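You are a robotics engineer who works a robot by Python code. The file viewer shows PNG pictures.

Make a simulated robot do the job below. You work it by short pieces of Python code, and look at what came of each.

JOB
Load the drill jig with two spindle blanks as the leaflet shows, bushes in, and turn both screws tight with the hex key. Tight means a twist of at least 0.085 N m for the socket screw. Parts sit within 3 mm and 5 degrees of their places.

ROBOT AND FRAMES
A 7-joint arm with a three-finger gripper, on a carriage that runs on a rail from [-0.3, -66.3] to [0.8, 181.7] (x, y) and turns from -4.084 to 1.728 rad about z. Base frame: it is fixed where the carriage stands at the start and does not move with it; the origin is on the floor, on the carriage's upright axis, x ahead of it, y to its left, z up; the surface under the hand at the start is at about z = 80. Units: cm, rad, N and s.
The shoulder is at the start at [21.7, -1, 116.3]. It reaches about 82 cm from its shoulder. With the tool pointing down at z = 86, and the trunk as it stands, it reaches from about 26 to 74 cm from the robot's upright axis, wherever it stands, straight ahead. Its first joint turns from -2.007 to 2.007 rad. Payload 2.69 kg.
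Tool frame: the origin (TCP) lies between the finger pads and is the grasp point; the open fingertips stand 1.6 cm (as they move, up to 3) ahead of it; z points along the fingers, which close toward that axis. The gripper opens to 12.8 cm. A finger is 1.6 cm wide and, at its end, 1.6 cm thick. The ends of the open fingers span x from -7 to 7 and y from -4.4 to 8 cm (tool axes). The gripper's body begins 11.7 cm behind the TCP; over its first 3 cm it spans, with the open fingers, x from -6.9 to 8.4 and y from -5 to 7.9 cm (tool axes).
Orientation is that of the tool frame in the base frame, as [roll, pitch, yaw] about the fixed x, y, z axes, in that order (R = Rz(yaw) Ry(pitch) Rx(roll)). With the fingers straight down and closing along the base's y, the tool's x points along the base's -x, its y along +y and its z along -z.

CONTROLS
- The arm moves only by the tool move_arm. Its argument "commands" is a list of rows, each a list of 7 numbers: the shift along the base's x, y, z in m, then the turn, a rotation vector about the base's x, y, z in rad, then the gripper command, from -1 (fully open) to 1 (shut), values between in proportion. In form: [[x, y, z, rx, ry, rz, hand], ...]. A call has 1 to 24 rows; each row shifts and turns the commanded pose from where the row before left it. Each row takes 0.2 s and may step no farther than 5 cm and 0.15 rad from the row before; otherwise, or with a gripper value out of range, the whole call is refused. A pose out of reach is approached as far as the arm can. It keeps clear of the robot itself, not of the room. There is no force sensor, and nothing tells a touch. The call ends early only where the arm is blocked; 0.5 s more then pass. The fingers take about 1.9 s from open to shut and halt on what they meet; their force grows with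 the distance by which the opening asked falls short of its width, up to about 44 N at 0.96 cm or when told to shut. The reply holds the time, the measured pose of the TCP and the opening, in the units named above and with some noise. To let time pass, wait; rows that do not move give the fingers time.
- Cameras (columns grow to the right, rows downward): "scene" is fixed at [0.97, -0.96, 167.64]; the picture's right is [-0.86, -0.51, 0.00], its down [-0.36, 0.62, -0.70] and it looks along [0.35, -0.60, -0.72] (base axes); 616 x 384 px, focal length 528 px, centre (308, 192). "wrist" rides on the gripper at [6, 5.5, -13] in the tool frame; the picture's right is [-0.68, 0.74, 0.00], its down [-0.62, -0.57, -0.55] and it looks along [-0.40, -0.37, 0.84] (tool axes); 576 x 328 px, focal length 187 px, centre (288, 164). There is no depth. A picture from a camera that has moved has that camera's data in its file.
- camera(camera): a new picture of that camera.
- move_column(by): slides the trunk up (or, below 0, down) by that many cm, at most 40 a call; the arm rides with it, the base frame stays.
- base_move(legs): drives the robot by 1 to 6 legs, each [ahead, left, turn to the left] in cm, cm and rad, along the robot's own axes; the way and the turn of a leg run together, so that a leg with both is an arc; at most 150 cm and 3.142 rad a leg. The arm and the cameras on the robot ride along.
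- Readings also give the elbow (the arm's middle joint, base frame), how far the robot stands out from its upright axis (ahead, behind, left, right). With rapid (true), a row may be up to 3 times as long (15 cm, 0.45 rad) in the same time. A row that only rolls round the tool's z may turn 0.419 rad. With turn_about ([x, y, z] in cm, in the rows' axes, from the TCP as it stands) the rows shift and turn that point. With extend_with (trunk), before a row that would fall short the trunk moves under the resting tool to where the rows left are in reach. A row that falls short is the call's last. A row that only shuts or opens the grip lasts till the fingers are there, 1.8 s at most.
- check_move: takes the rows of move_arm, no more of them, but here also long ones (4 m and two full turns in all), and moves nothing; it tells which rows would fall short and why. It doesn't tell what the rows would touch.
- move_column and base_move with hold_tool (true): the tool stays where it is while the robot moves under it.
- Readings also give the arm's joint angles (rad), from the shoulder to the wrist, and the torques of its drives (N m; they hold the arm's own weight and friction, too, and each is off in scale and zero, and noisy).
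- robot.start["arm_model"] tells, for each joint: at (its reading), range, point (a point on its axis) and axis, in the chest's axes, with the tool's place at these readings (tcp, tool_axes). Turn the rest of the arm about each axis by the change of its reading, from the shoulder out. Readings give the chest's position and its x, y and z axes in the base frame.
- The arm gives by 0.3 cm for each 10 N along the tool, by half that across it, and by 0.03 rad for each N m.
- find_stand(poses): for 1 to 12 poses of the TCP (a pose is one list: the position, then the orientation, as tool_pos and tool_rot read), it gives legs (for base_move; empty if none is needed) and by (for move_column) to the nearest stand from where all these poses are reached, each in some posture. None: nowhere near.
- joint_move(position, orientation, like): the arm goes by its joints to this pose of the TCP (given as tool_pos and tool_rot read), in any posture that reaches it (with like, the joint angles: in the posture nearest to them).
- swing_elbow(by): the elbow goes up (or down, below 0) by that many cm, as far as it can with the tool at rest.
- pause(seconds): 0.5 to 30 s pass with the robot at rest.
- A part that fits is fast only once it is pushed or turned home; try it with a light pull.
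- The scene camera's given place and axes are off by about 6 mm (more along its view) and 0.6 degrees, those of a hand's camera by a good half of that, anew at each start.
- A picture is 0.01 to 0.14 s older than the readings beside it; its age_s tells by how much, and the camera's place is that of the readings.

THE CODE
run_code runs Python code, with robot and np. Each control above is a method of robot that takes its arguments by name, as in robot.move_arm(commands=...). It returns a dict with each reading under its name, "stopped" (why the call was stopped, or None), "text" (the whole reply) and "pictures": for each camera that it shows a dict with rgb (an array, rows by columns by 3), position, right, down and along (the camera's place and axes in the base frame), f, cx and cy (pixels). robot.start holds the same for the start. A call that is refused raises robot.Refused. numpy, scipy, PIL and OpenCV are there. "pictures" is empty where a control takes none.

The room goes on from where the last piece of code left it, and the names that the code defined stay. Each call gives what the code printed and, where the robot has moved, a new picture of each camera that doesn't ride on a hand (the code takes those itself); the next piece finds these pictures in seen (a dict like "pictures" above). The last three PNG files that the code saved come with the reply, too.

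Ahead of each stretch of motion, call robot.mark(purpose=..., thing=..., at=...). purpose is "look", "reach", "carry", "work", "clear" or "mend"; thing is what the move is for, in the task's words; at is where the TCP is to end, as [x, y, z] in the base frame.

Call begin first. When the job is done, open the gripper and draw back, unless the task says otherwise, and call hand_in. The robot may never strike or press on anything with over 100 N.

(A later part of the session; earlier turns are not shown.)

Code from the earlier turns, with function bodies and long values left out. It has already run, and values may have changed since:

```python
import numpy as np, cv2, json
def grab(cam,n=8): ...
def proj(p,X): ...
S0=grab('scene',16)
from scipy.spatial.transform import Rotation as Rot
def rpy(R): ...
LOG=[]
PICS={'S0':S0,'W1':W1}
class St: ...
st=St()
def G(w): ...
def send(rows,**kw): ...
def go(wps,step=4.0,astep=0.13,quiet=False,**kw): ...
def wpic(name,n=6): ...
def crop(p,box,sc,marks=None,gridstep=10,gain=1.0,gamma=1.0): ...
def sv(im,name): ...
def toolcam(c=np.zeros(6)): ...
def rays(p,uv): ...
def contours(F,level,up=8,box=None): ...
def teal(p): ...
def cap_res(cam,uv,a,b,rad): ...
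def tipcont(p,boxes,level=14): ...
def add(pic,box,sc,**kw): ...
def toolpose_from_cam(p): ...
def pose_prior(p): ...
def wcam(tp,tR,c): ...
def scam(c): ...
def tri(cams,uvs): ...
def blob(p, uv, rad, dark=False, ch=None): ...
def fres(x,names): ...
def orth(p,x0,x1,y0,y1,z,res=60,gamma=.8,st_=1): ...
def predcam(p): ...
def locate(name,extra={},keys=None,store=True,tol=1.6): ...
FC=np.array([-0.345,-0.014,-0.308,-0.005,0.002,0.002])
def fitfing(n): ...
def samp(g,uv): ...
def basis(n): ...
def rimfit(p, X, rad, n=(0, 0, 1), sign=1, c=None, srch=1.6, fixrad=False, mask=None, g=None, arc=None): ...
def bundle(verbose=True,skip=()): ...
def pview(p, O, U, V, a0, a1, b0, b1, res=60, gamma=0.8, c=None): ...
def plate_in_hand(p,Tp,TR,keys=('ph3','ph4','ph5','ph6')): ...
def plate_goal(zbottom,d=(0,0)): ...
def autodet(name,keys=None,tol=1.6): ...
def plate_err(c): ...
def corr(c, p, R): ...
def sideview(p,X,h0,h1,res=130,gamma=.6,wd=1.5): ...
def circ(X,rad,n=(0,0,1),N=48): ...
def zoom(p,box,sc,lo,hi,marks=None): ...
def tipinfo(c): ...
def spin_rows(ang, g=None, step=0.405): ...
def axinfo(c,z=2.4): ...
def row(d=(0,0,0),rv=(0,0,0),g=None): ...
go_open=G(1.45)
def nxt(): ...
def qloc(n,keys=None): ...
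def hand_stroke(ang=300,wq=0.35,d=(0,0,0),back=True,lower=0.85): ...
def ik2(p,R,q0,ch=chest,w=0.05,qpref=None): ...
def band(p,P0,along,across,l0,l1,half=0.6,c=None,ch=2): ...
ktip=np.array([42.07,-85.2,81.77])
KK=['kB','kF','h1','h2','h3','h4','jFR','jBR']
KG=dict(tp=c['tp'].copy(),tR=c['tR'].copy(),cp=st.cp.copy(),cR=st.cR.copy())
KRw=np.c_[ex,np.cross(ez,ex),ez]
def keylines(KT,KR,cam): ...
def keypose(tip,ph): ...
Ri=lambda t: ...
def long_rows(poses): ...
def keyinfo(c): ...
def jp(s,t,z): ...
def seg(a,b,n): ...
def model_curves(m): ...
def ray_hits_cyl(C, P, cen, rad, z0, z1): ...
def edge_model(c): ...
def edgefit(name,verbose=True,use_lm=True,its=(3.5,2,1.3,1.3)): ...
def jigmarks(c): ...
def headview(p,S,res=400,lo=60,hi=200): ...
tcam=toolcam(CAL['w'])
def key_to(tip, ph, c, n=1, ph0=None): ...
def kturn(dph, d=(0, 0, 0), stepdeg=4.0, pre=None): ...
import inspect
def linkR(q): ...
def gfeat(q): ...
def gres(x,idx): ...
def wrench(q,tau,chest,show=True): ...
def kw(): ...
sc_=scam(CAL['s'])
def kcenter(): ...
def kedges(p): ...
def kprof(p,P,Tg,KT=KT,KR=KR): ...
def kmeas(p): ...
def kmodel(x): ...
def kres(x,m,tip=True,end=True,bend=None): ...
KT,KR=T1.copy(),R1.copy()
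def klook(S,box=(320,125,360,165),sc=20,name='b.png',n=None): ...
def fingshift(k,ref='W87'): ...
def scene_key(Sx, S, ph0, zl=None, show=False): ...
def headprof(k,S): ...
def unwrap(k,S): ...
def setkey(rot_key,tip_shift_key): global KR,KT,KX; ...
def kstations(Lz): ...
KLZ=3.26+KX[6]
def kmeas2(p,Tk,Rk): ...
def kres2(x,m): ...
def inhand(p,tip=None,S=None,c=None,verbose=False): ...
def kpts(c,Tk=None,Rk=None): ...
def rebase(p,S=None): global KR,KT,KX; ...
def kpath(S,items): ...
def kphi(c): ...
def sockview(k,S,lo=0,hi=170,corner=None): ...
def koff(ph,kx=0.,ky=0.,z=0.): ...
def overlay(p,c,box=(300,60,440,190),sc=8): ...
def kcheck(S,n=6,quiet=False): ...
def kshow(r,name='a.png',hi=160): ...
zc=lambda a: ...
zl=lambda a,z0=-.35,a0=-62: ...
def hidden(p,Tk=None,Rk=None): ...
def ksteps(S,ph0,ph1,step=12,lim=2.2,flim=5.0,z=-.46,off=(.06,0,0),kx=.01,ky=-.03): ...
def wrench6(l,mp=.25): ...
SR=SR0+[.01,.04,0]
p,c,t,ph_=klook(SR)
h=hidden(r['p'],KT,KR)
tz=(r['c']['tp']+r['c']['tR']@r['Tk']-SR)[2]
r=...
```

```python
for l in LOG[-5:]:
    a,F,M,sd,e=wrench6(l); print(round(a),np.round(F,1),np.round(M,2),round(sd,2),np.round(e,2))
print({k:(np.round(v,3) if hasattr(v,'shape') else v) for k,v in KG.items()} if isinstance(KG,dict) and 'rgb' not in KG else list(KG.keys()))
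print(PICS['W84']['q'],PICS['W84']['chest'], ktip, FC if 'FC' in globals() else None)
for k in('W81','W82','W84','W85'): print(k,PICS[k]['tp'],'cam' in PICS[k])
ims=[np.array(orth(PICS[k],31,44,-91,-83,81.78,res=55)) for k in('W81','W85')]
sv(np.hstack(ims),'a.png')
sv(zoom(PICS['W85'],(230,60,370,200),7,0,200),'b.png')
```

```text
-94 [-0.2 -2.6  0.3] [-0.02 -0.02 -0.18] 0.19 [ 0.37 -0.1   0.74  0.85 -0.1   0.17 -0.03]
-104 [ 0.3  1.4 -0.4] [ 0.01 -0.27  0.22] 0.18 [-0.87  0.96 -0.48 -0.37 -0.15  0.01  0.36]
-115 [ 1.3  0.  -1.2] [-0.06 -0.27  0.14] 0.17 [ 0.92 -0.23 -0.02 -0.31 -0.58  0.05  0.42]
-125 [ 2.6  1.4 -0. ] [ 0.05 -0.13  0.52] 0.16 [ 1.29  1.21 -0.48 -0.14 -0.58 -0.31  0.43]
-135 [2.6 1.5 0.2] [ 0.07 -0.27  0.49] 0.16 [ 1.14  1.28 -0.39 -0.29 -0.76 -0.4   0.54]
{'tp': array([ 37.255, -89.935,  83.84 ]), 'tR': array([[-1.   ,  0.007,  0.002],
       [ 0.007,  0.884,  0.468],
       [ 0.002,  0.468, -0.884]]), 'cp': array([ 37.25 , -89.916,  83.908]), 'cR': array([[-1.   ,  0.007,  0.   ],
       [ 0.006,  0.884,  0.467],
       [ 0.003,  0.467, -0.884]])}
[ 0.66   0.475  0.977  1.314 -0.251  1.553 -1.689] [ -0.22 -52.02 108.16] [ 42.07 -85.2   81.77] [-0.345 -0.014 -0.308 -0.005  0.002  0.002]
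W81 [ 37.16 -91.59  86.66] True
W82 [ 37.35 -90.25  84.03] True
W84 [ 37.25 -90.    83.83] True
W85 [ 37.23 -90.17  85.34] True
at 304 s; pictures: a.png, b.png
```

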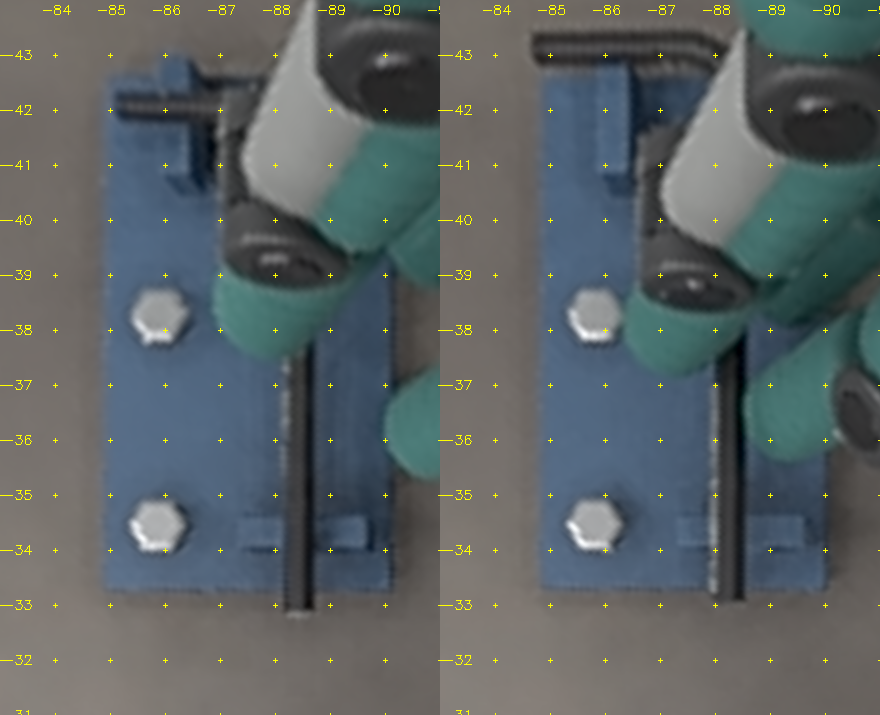

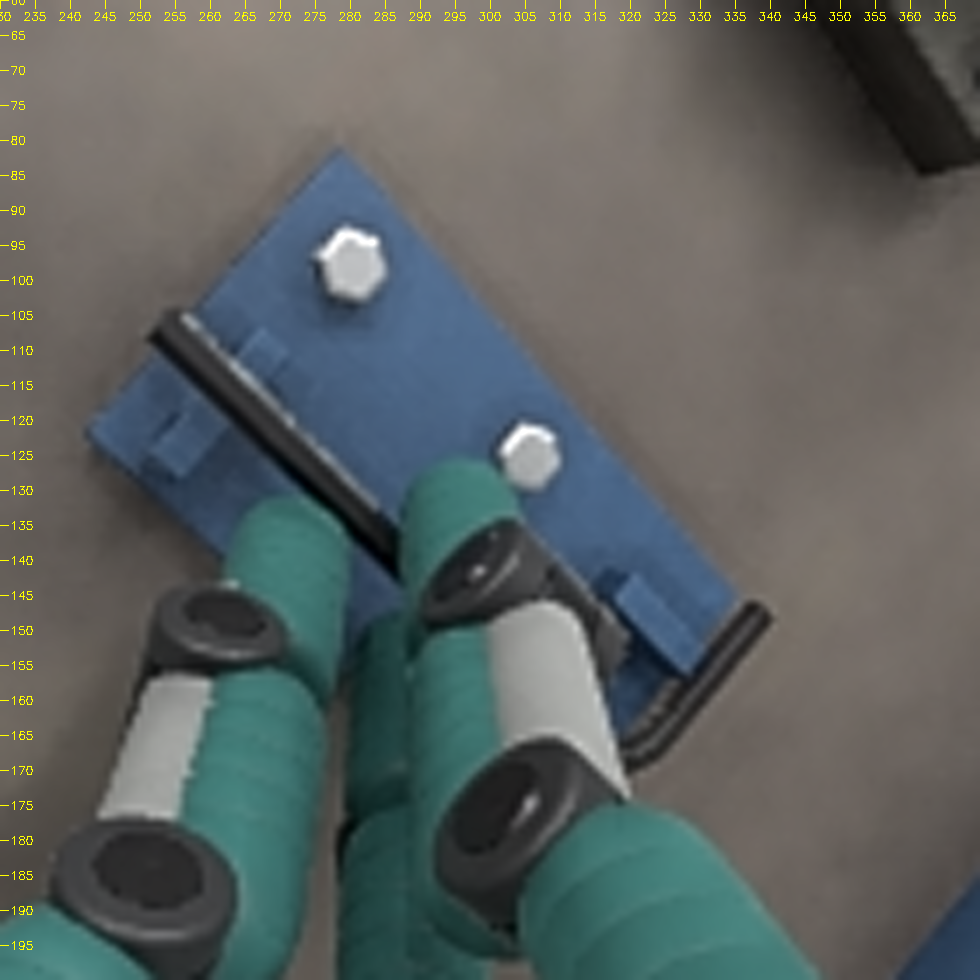

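```python
Tk,Rk=r['Tk'],r['Rk']
def rackpose(dz=0.,Tk=None,Rk=None):
    Tk=KT if Tk is None else Tk;Rk=KR if Rk is None else Rk
    R=KRw@Rk.T; return ktip+[0,0,dz]-R@Tk,R
pA,RA=keypose(SR+[.1,0,1.6],-131); pB,RB=rackpose(1.6)
print(pA,pB,rpy(RB),np.degrees(np.linalg.norm(Rot.from_matrix(RB@RA.T).as_rotvec())))
rv=Rot.from_matrix(RB@RA.T).as_rotvec(); n=int(np.ceil(np.linalg.norm(rv)/.148))+1; poses=[]
KPTS=np.array([KT+KR@np.array(v) for v in([0,0,0],[0,0,3.3],[9.2,0,3.3])]); HP=np.array([[0,0,3.],[6,5.5,-13.],[8,7.5,-15],[-7,-5,-12]])
q=st.q.copy()
for i in range(1,n+1):
    a=i/n; R=Rot.from_rotvec(rv*a).as_matrix()@RA; s_=a*a*(3-2*a); b=min(1,a/.85); s_=b*b*(3-2*b)
    p=pA+(pB-pA)*s_; p[2]=np.interp(a,[0,.15,.45,.8,1],[pA[2],pA[2]+.8,pA[2]-.3,pB[2]+3.0,pB[2]]); poses.append((p,R))
    K=p+KPTS@R.T; print(i,np.round(p,1),'key',np.round(K,1).tolist(),'hand min z',np.round((p+HP@R.T)[:,2],1))
rr=robot.check_move(commands=long_rows([(pA,RA)]+poses)); print(rr['text'])
```

```text
[ 42.281 -69.262  91.717] [ 37.425 -90.044  85.328] [ 2.612 -0.06  -3.105] 145.70410311019933
1 [ 42.2 -69.5  92. ] key [[38.4, -71.9, 86.7], [38.1, -72.0, 89.9], [43.4, -64.6, 90.8]] hand min z [ 90.4  95.1  94.8 101.6]
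2 [ 42.1 -70.1  92.3] key [[39.0, -72.6, 86.5], [38.4, -72.9, 89.8], [42.9, -65.1, 91.3]] hand min z [ 90.6  96.5  96.5 101.5]
3 [ 41.8 -71.1  92.5] key [[39.5, -73.6, 86.4], [38.7, -74.1, 89.5], [42.3, -66.0, 91.8]] hand min z [ 90.7  97.9  98.2 101.3]
4 [ 41.5 -72.5  92.3] key [[40.0, -74.8, 85.9], [38.9, -75.6, 89.0], [41.6, -67.3, 91.9]] hand min z [ 90.4  98.9  99.5 100.7]
5 [ 41.2 -74.   92.1] key [[40.4, -76.2, 85.5], [39.1, -77.2, 88.4], [40.8, -68.8, 91.9]] hand min z [ 90.1  99.9 100.9 100.2]
6 [ 40.8 -75.7  91.9] key [[40.8, -77.7, 85.2], [39.4, -78.9, 88.0], [39.9, -70.6, 91.8]] hand min z [ 89.8 100.9 102.2  99.6]
7 [ 40.3 -77.6  91.7] key [[41.1, -79.3, 85.0], [39.6, -80.7, 87.5], [39.1, -72.5, 91.7]] hand min z [ 89.5 101.8 103.4  99.1]
8 [ 39.9 -79.5  91.5] key [[41.4, -80.8, 84.8], [39.8, -82.5, 87.2], [38.1, -74.6, 91.6]] hand min z [ 89.2 102.7 104.6  98.7]
9 [ 39.4 -81.4  91.2] key [[41.6, -82.3, 84.6], [40.0, -84.2, 86.8], [37.3, -76.7, 91.3]] hand min z [ 88.8 103.3 105.5  98.1]
10 [ 39.  -83.3  90.7] key [[41.9, -83.7, 84.4], [40.2, -85.8, 86.3], [36.4, -78.8, 90.8]] hand min z [ 88.3 103.7 106.1  97.5]
11 [ 38.6 -85.1  90.3] key [[42.0, -84.9, 84.2], [40.4, -87.2, 85.9], [35.6, -80.8, 90.3]] hand min z [ 87.8 104.  106.6  96.9]
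12 [ 38.2 -86.6  89.8] key [[42.1, -85.9, 84.1], [40.6, -88.4, 85.5], [34.8, -82.7, 89.7]] hand min z [ 87.3 104.1 106.9  96.3]
13 [ 37.9 -88.   89.3] key [[42.2, -86.6, 84.0], [40.8, -89.4, 85.2], [34.2, -84.3, 89.1]] hand min z [ 86.7 104.1 107.1  95.8]
14 [ 37.7 -89.   88.9] key [[42.3, -87.1, 84.0], [41.1, -90.0, 85.0], [33.7, -85.7, 88.4]] hand min z [ 86.3 104.  107.   95.4]
15 [ 37.5 -89.7  88.4] key [[42.3, -87.2, 84.1], [41.3, -90.2, 84.8], [33.3, -86.8, 87.7]] hand min z [ 85.8 103.7 106.8  95. ]
16 [ 37.4 -90.   87.7] key [[42.4, -86.9, 83.9], [41.6, -90.0, 84.4], [33.0, -87.4, 86.7]] hand min z [ 85.  103.  106.1  94.4]
17 [ 37.4 -90.   86.9] key [[42.4, -86.3, 83.7], [41.8, -89.5, 84.0], [32.9, -87.8, 85.6]] hand min z [ 84.3 102.  105.1  93.8]
18 [ 37.4 -90.   86.1] key [[42.3, -85.7, 83.5], [42.0, -89.0, 83.7], [32.9, -88.1, 84.5]] hand min z [ 83.5 100.9 103.9  93.2]
19 [ 37.4 -90.   85.3] key [[42.1, -85.2, 83.4], [42.1, -88.5, 83.4], [32.9, -88.5, 83.4]] hand min z [ 82.7  99.7 102.5  92.7]
every row is in reach
at 304 s; pictures: scene
```

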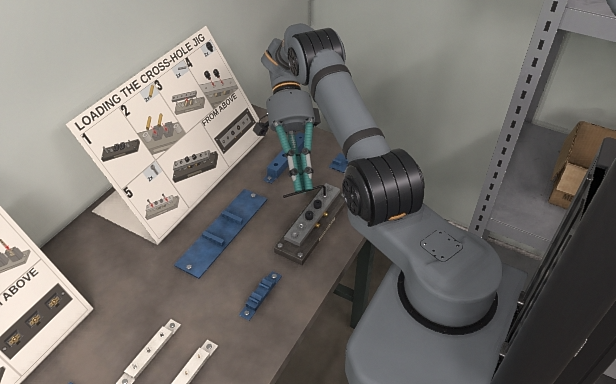

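```python
robot.mark(purpose='carry',thing='hex key, back to its rest',at=[float(v) for v in rackpose(0)[0]])
o=np.array(koff(-131,.07,-.05,0))+[.07,-.02,0]
kpath(SR,[(o+[0,0,-.52],-131.2,1),(o+[0,0,-.2],-131.2,1),(o+[0,0,.5],-131.2,1)])
pA,RA=keypose(SR+o+[0,0,1.8],-131.2); Tk,Rk=r['Tk'],r['Rk']
pB,RB=rackpose(1.6); rv=Rot.from_matrix(RB@RA.T).as_rotvec(); n=int(np.ceil(np.linalg.norm(rv)/.148))+1; wps=[(pA,RA,None,1)]
for i in range(1,n+1):
    a=i/n; R=Rot.from_rotvec(rv*a).as_matrix()@RA; b=min(1,a/.85); s_=b*b*(3-2*b); p=pA+(pB-pA)*s_
    low=(KPTS@R.T)[:,2].min(); p[2]=np.interp(a,[0,.12,.3,.6,.85,1],[87.05,87.2,86.8,85.4,84.3,83.37])-low; wps.append((p,R,None,1))
wps[-1]=(pB,RB,None,1)
go(wps,5,0.15,quiet=True)
nm=nxt(); p=wpic(nm,12); c=locate(nm,keys=KK,store=False); Tk,Rk,d=inhand(p,verbose=True); print(np.round(d,3))
def rackerr(c,Tk,Rk):
    P=np.array([c['tp']+c['tR']@(Tk+Rk@np.array(v)) for v in([0,0,0],[0,0,KLZ],[9.2,0,KLZ])]); Q=np.array([ktip+KRw@np.array(v) for v in([0,0,0],[0,0,3.26],[9.2,0,3.26])]); print('tip, bend, end minus seat',np.round(P-Q,2).tolist())
rackerr(c,Tk,Rk)
seat=np.array([ktip+KRw@np.array(v) for v in([0,0,0],[0,0,3.26],[9.2,0,3.26])])
sv(zoom(p,(230,60,370,200),7,0,200,keylines(Tk,Rk,tcam)+[(proj(c,seat),(255,255,0),'l')]),'b.png')
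```

```text
W178 tp [ 37.33  -89.996  85.256] d [0.027 0.025 0.113] rot vs cmd [-0.004  0.004 -0.003] tp-cmd [-0.096  0.048 -0.071] {'kF': [-0.1, 0.0], 'h1': [0.1, 0.0], 'h2': [0.0, -0.0], 'h3': [0.0, 0.1], 'jFR': [0.0, 0.2], 'jBR': [0.1, -0.3]}
[[ nan  nan  nan  nan  nan  nan  nan  nan  nan  nan  nan  nan  nan  nan  nan  nan -0.2 -0.1  0.   0.1  0.2  0.   0.1  0.1  0.1 -0.  -0.  -0.1 -0.1]
 [ 0.  -0.1 -0.   0.1 -0.   nan  nan -0.1  nan  nan  nan  nan  0.2  nan  nan  nan  nan  nan  nan  nan  nan  nan  nan  nan  nan  nan  nan  nan  nan]]
[-0.     0.009  0.011 -0.002 -0.021  0.008]
tip, bend, end minus seat [[-0.03, -0.04, 1.56], [-0.1, -0.08, 1.56], [-0.1, 0.11, 1.47]]
at 309 s; pictures: scene, b.png
```

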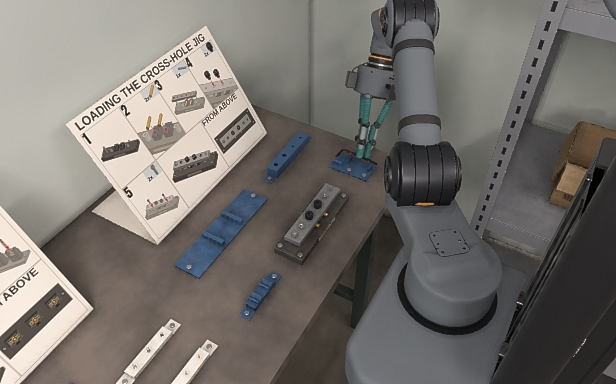

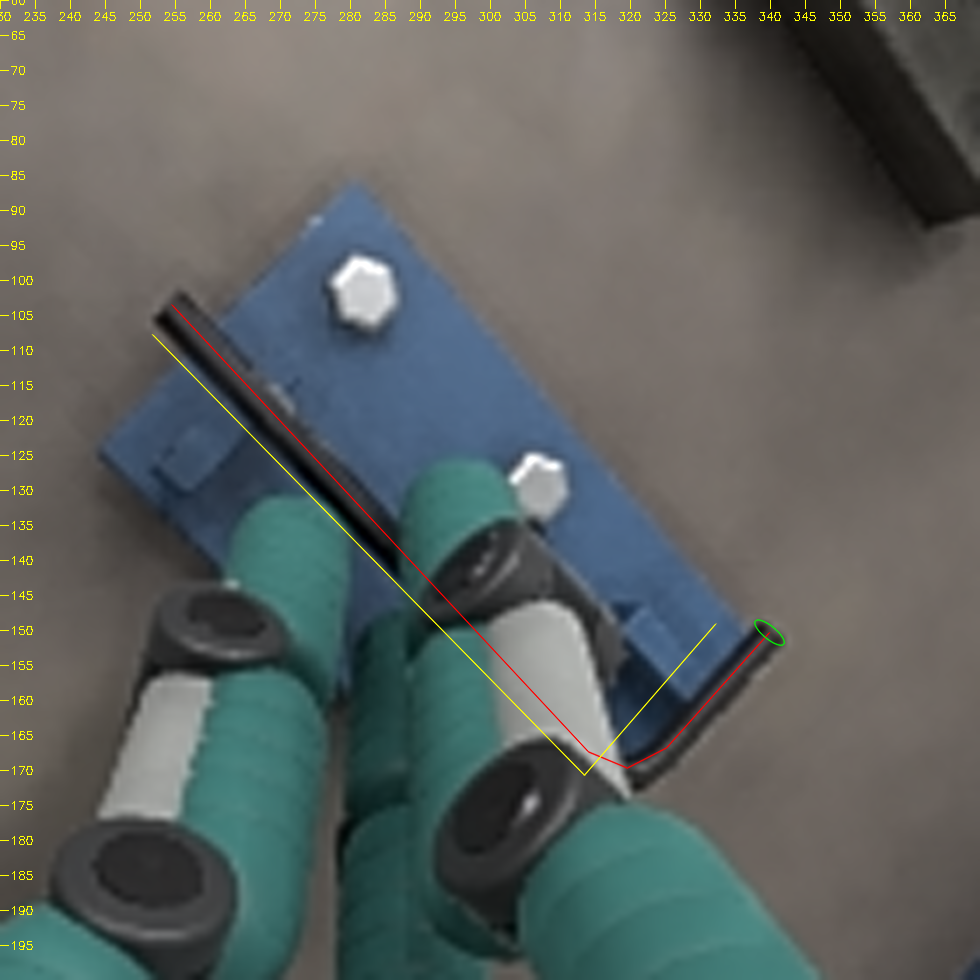

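```python
rebase(p)
pt,Rt=rackpose(.02); cp_=st.cp+(pt-c['tp']); cR_=Rt@c['tR'].T@st.cR; print(pt,cp_)
go([((st.cp+cp_*2)/3,cR_,None,1),(cp_,cR_,None,2)],quiet=True)
nm=nxt(); p=wpic(nm,12); c=locate(nm,keys=KK,store=False); rackerr(c,KT,KR); kw()
sv(zoom(p,(230,60,370,200),7,0,200,keylines(KT,KR,tcam)+[(proj(c,seat),(255,255,0),'l')]),'b.png'); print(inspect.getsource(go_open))
```

```text
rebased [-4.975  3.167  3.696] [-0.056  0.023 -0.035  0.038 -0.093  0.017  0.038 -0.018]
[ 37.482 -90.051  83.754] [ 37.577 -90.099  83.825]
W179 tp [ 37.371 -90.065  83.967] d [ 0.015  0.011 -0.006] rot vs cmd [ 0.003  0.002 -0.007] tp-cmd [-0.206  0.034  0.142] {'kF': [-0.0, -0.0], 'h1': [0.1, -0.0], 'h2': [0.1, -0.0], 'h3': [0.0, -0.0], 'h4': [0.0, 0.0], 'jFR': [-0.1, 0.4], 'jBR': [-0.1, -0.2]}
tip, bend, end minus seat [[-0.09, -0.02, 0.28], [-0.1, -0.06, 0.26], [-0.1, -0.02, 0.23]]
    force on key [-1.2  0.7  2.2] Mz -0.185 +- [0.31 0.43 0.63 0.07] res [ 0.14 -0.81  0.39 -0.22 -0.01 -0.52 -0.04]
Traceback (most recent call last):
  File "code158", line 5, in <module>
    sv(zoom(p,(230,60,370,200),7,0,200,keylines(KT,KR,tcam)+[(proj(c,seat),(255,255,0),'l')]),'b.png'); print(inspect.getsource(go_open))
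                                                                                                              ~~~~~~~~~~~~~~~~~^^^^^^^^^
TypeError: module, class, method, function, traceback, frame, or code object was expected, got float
at 310 s; pictures: scene, b.png
```

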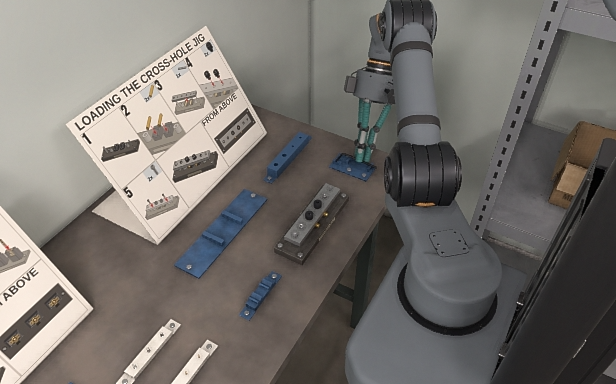

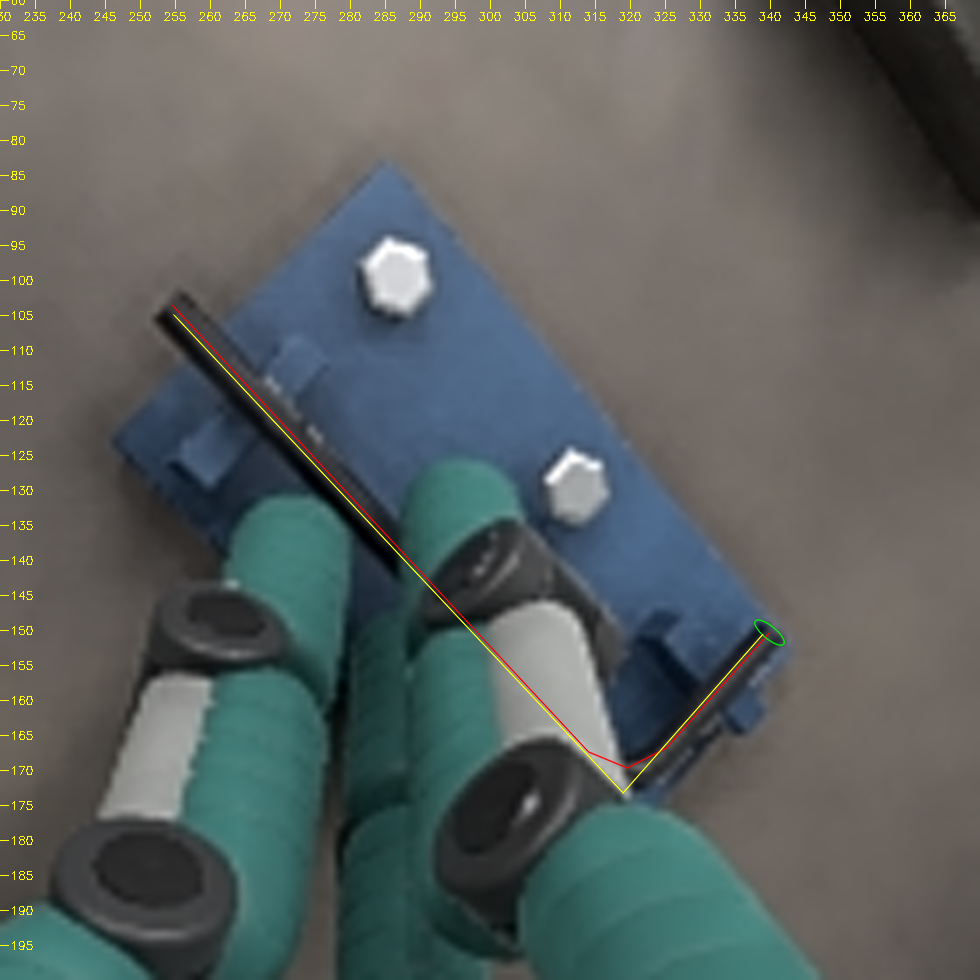

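```python
zt=st.cR[:,2].copy(); p0=st.cp.copy()
pend=p0-zt*11+[0,0,1.0]
robot.mark(purpose='clear',thing='hex key',at=[float(v) for v in pend])
go([(p0,None,G(1.65),1),(p0-zt*.35,None,G(2.5),1),(p0-zt*1.6,None,G(2.7),1),(p0-zt*4.5,None,G(4),1),(p0-zt*8+[0,0,.5],None,G(8),1),(pend,None,-1,1),(pend,None,-1,1)],5,quiet=True)
nm=nxt(); p=wpic(nm,20); c=locate(nm,keys=KK,store=False); print(st.w,st.p)
sv(zoom(p,(0,0,576,328),2,0,220),'a.png')
sv(orth(p,31,44,-91,-83,81.78,res=55),'b.png')
SF=grab('scene',20); sv(zoom(SF,(260,135,390,275),7,0,190),'c.png')
```

```text
W180 tp [ 38.495 -95.236  93.449] d [0.007 0.026 0.033] rot vs cmd [-0.005 -0.003 -0.004] tp-cmd [-0.061  0.394 -0.834] {'kB': [-0.0, 0.1], 'kF': [-0.1, -0.1], 'h2': [0.0, 0.0], 'h3': [0.0, 0.0], 'h4': [0.0, -0.1], 'jFR': [0.1, 0.1], 'jBR': [0.0, -0.1]}
11.54 [ 38.5  -95.33  93.4 ]
at 312 s; pictures: scene, a.png, b.png, c.png
```

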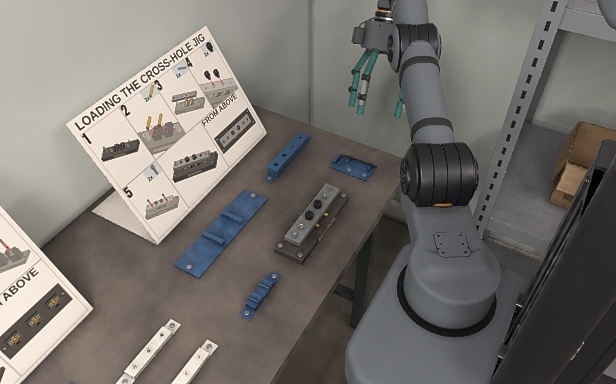

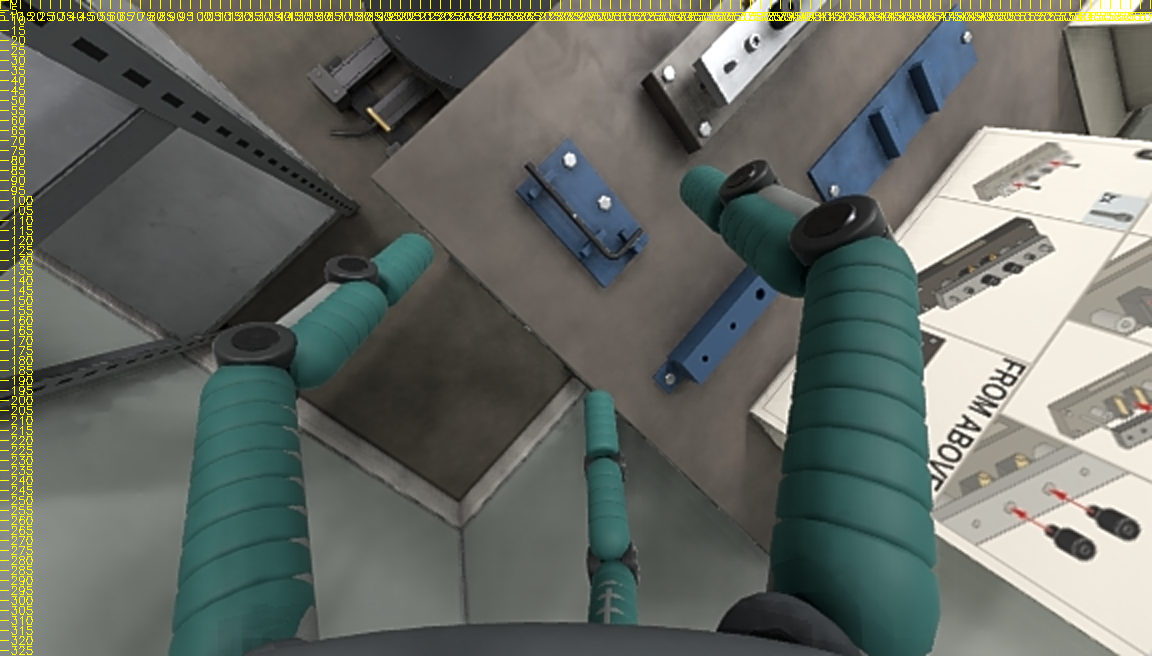

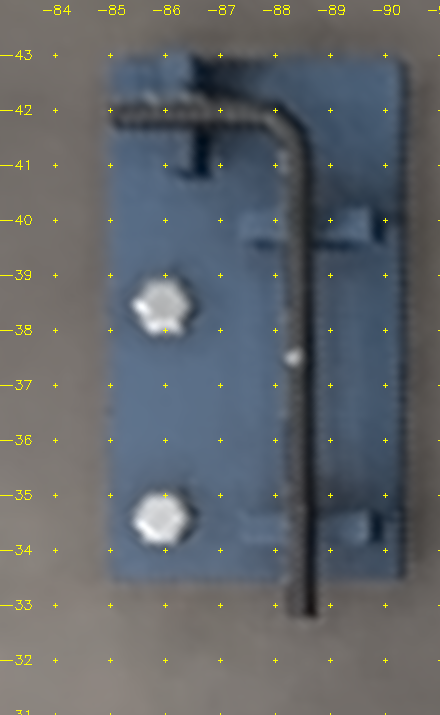

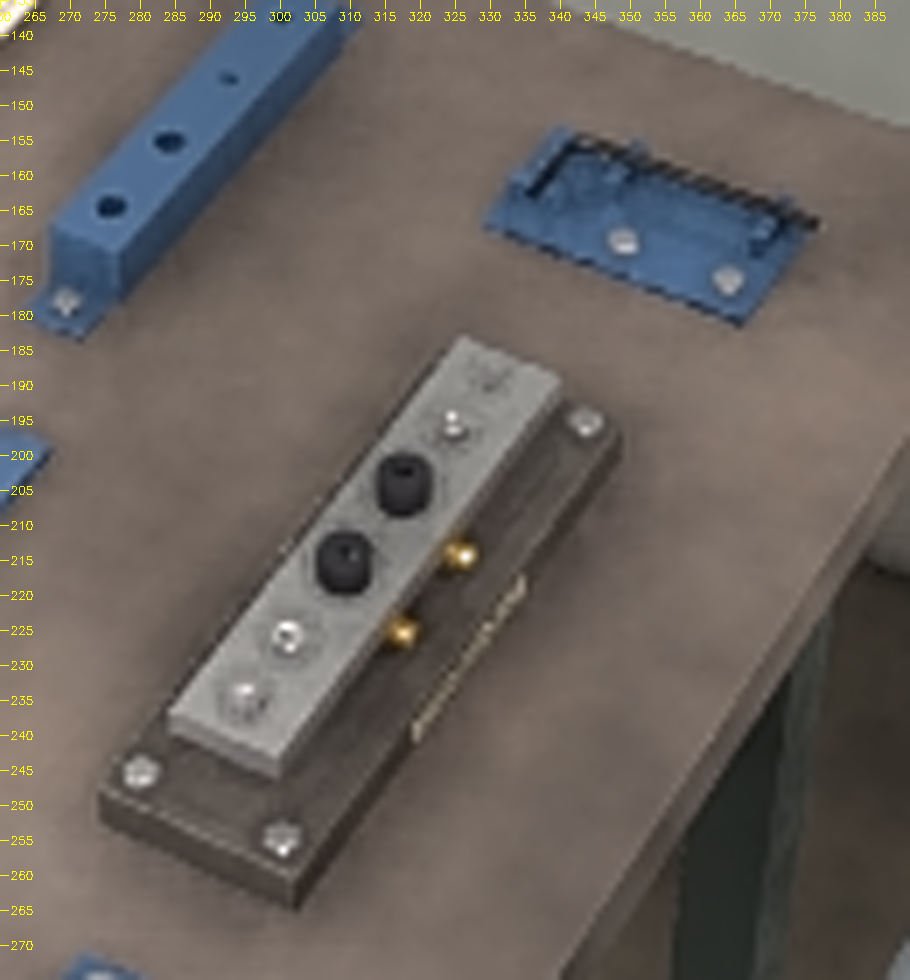

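```python
print(st.r['text'][:400])
a=np.array(zoom(S0,(0,0,616,384),1,0,220));b=np.array(zoom(SF,(0,0,616,384),1,0,220))
d=np.clip(np.abs(S0['rgbf']-SF['rgbf'])*3,0,255).astype(np.uint8)
sv(np.vstack([np.hstack([S0['rgb'],SF['rgb']]),np.hstack([d,np.zeros_like(d)])]),'a.png')
ims=[np.array(orth(PICS[k],33,43,-72,-61,83.3,res=45)) for k in('W17','W107','W131','W121','W156')if k in PICS]
sv(np.vstack([np.hstack(ims[:3]),np.hstack(ims[3:]+[np.array(orth(dict(rgbf=SF['rgbf'],cam=sc_),33,43,-72,-61,83.3,res=45))])]),'b.png')
sv(zoom(PICS['W180'],(310,0,430,80),9,0,220),'c.png')
```

```text
time_s: 311.8
tool_pos: [38.5, -95.33, 93.4]
tool_rot: [2.616, -0.068, -3.09]
grip_width: 11.54
joint angles: [1.025, -0.012, 1.22, 0.349, -1.082, 2.862, -2.293]
joint torques: [2.02, -0.04, -16.11, -5.24, 0.33, 0.36, 0.03]
elbow: [28.51, -89.3, 113.92]
out of reach, approached as far as the arm can: row 6 (row 6: joint 6 at its end (1 is at the shoulder); short by 0.9 cm and 0.0 rad)
joints allow
at 312 s; pictures: a.png, b.png, c.png
```

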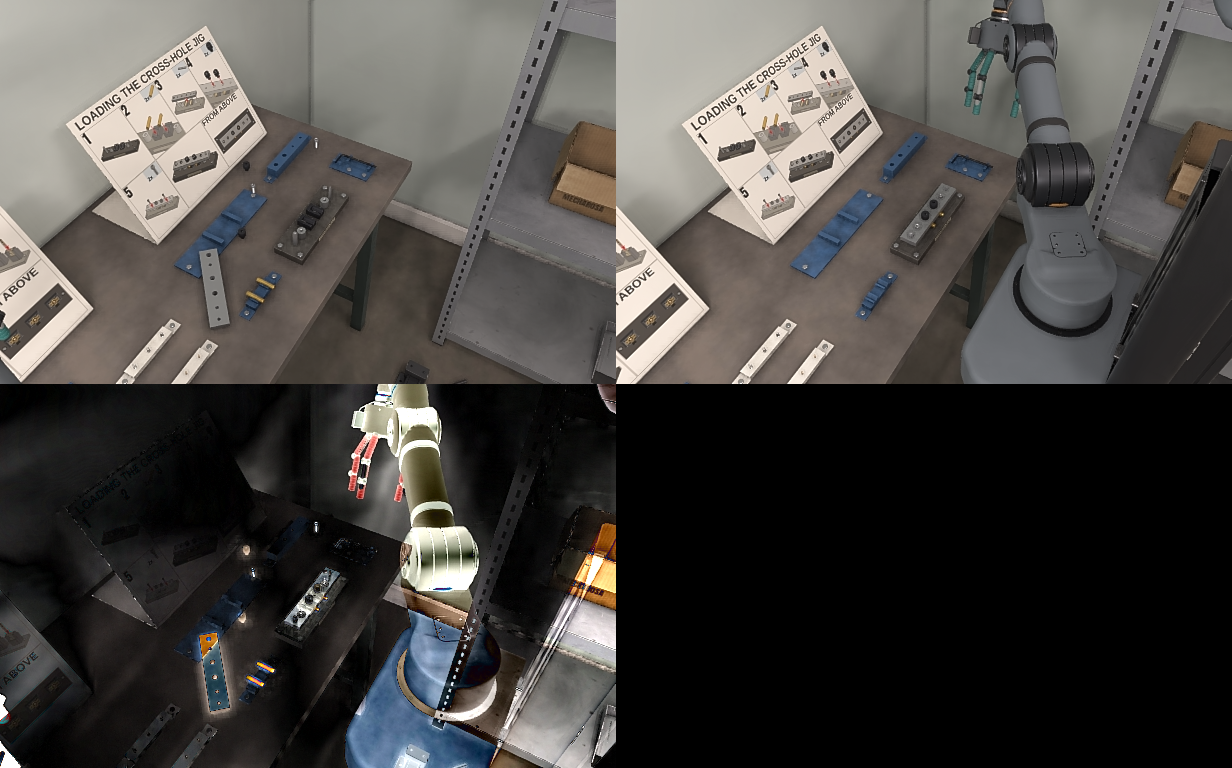

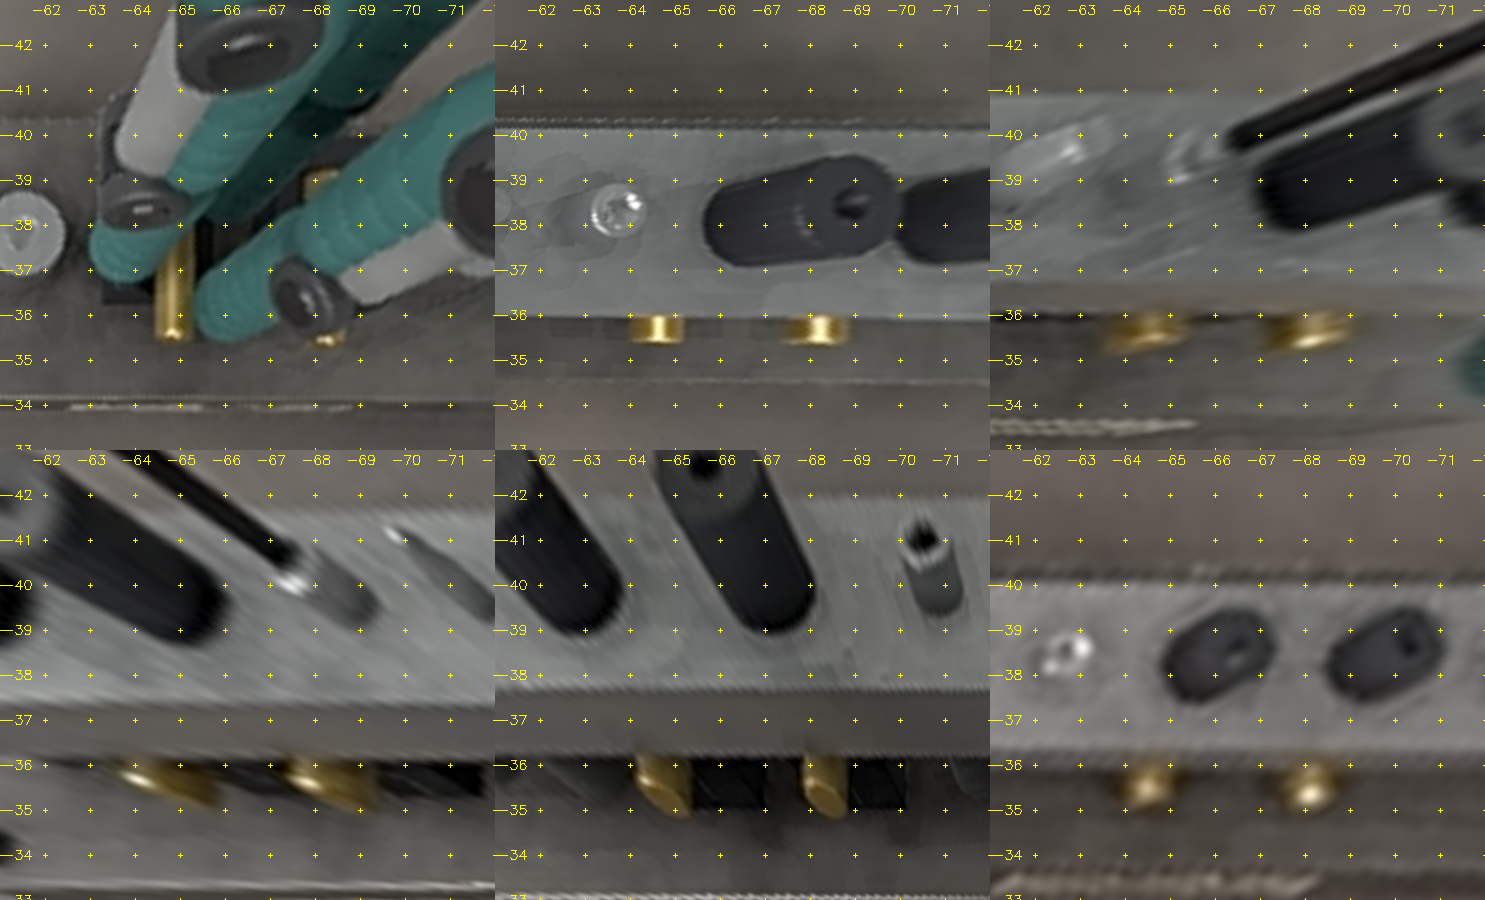

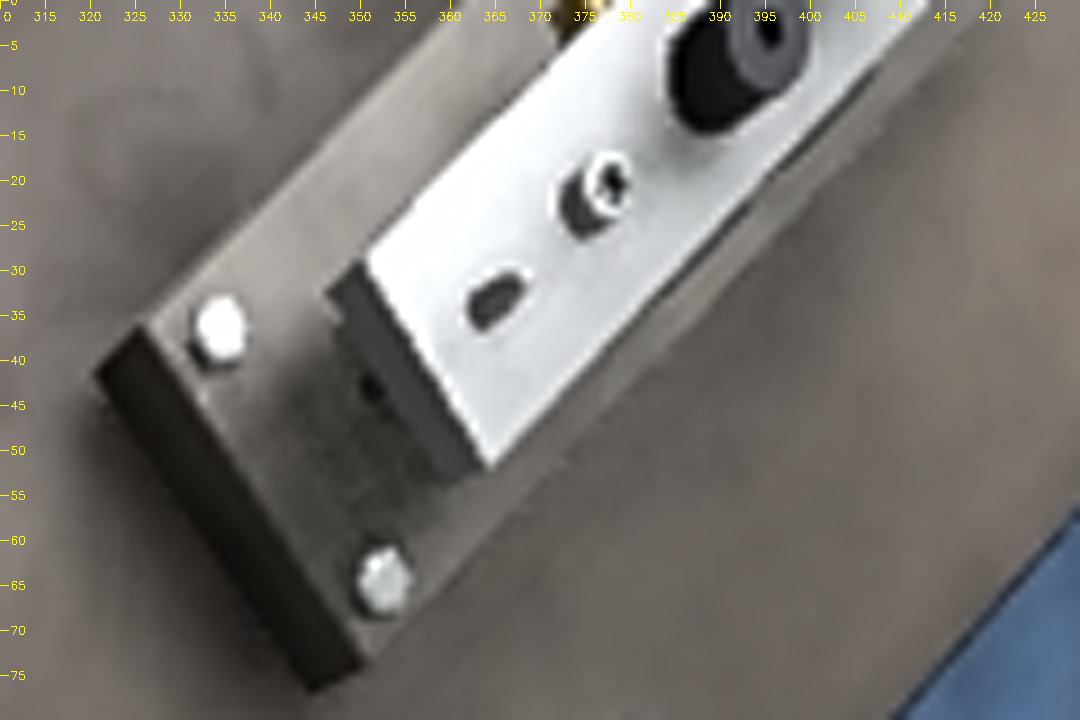

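Request:
hand_in()

```text
Handed in.
```

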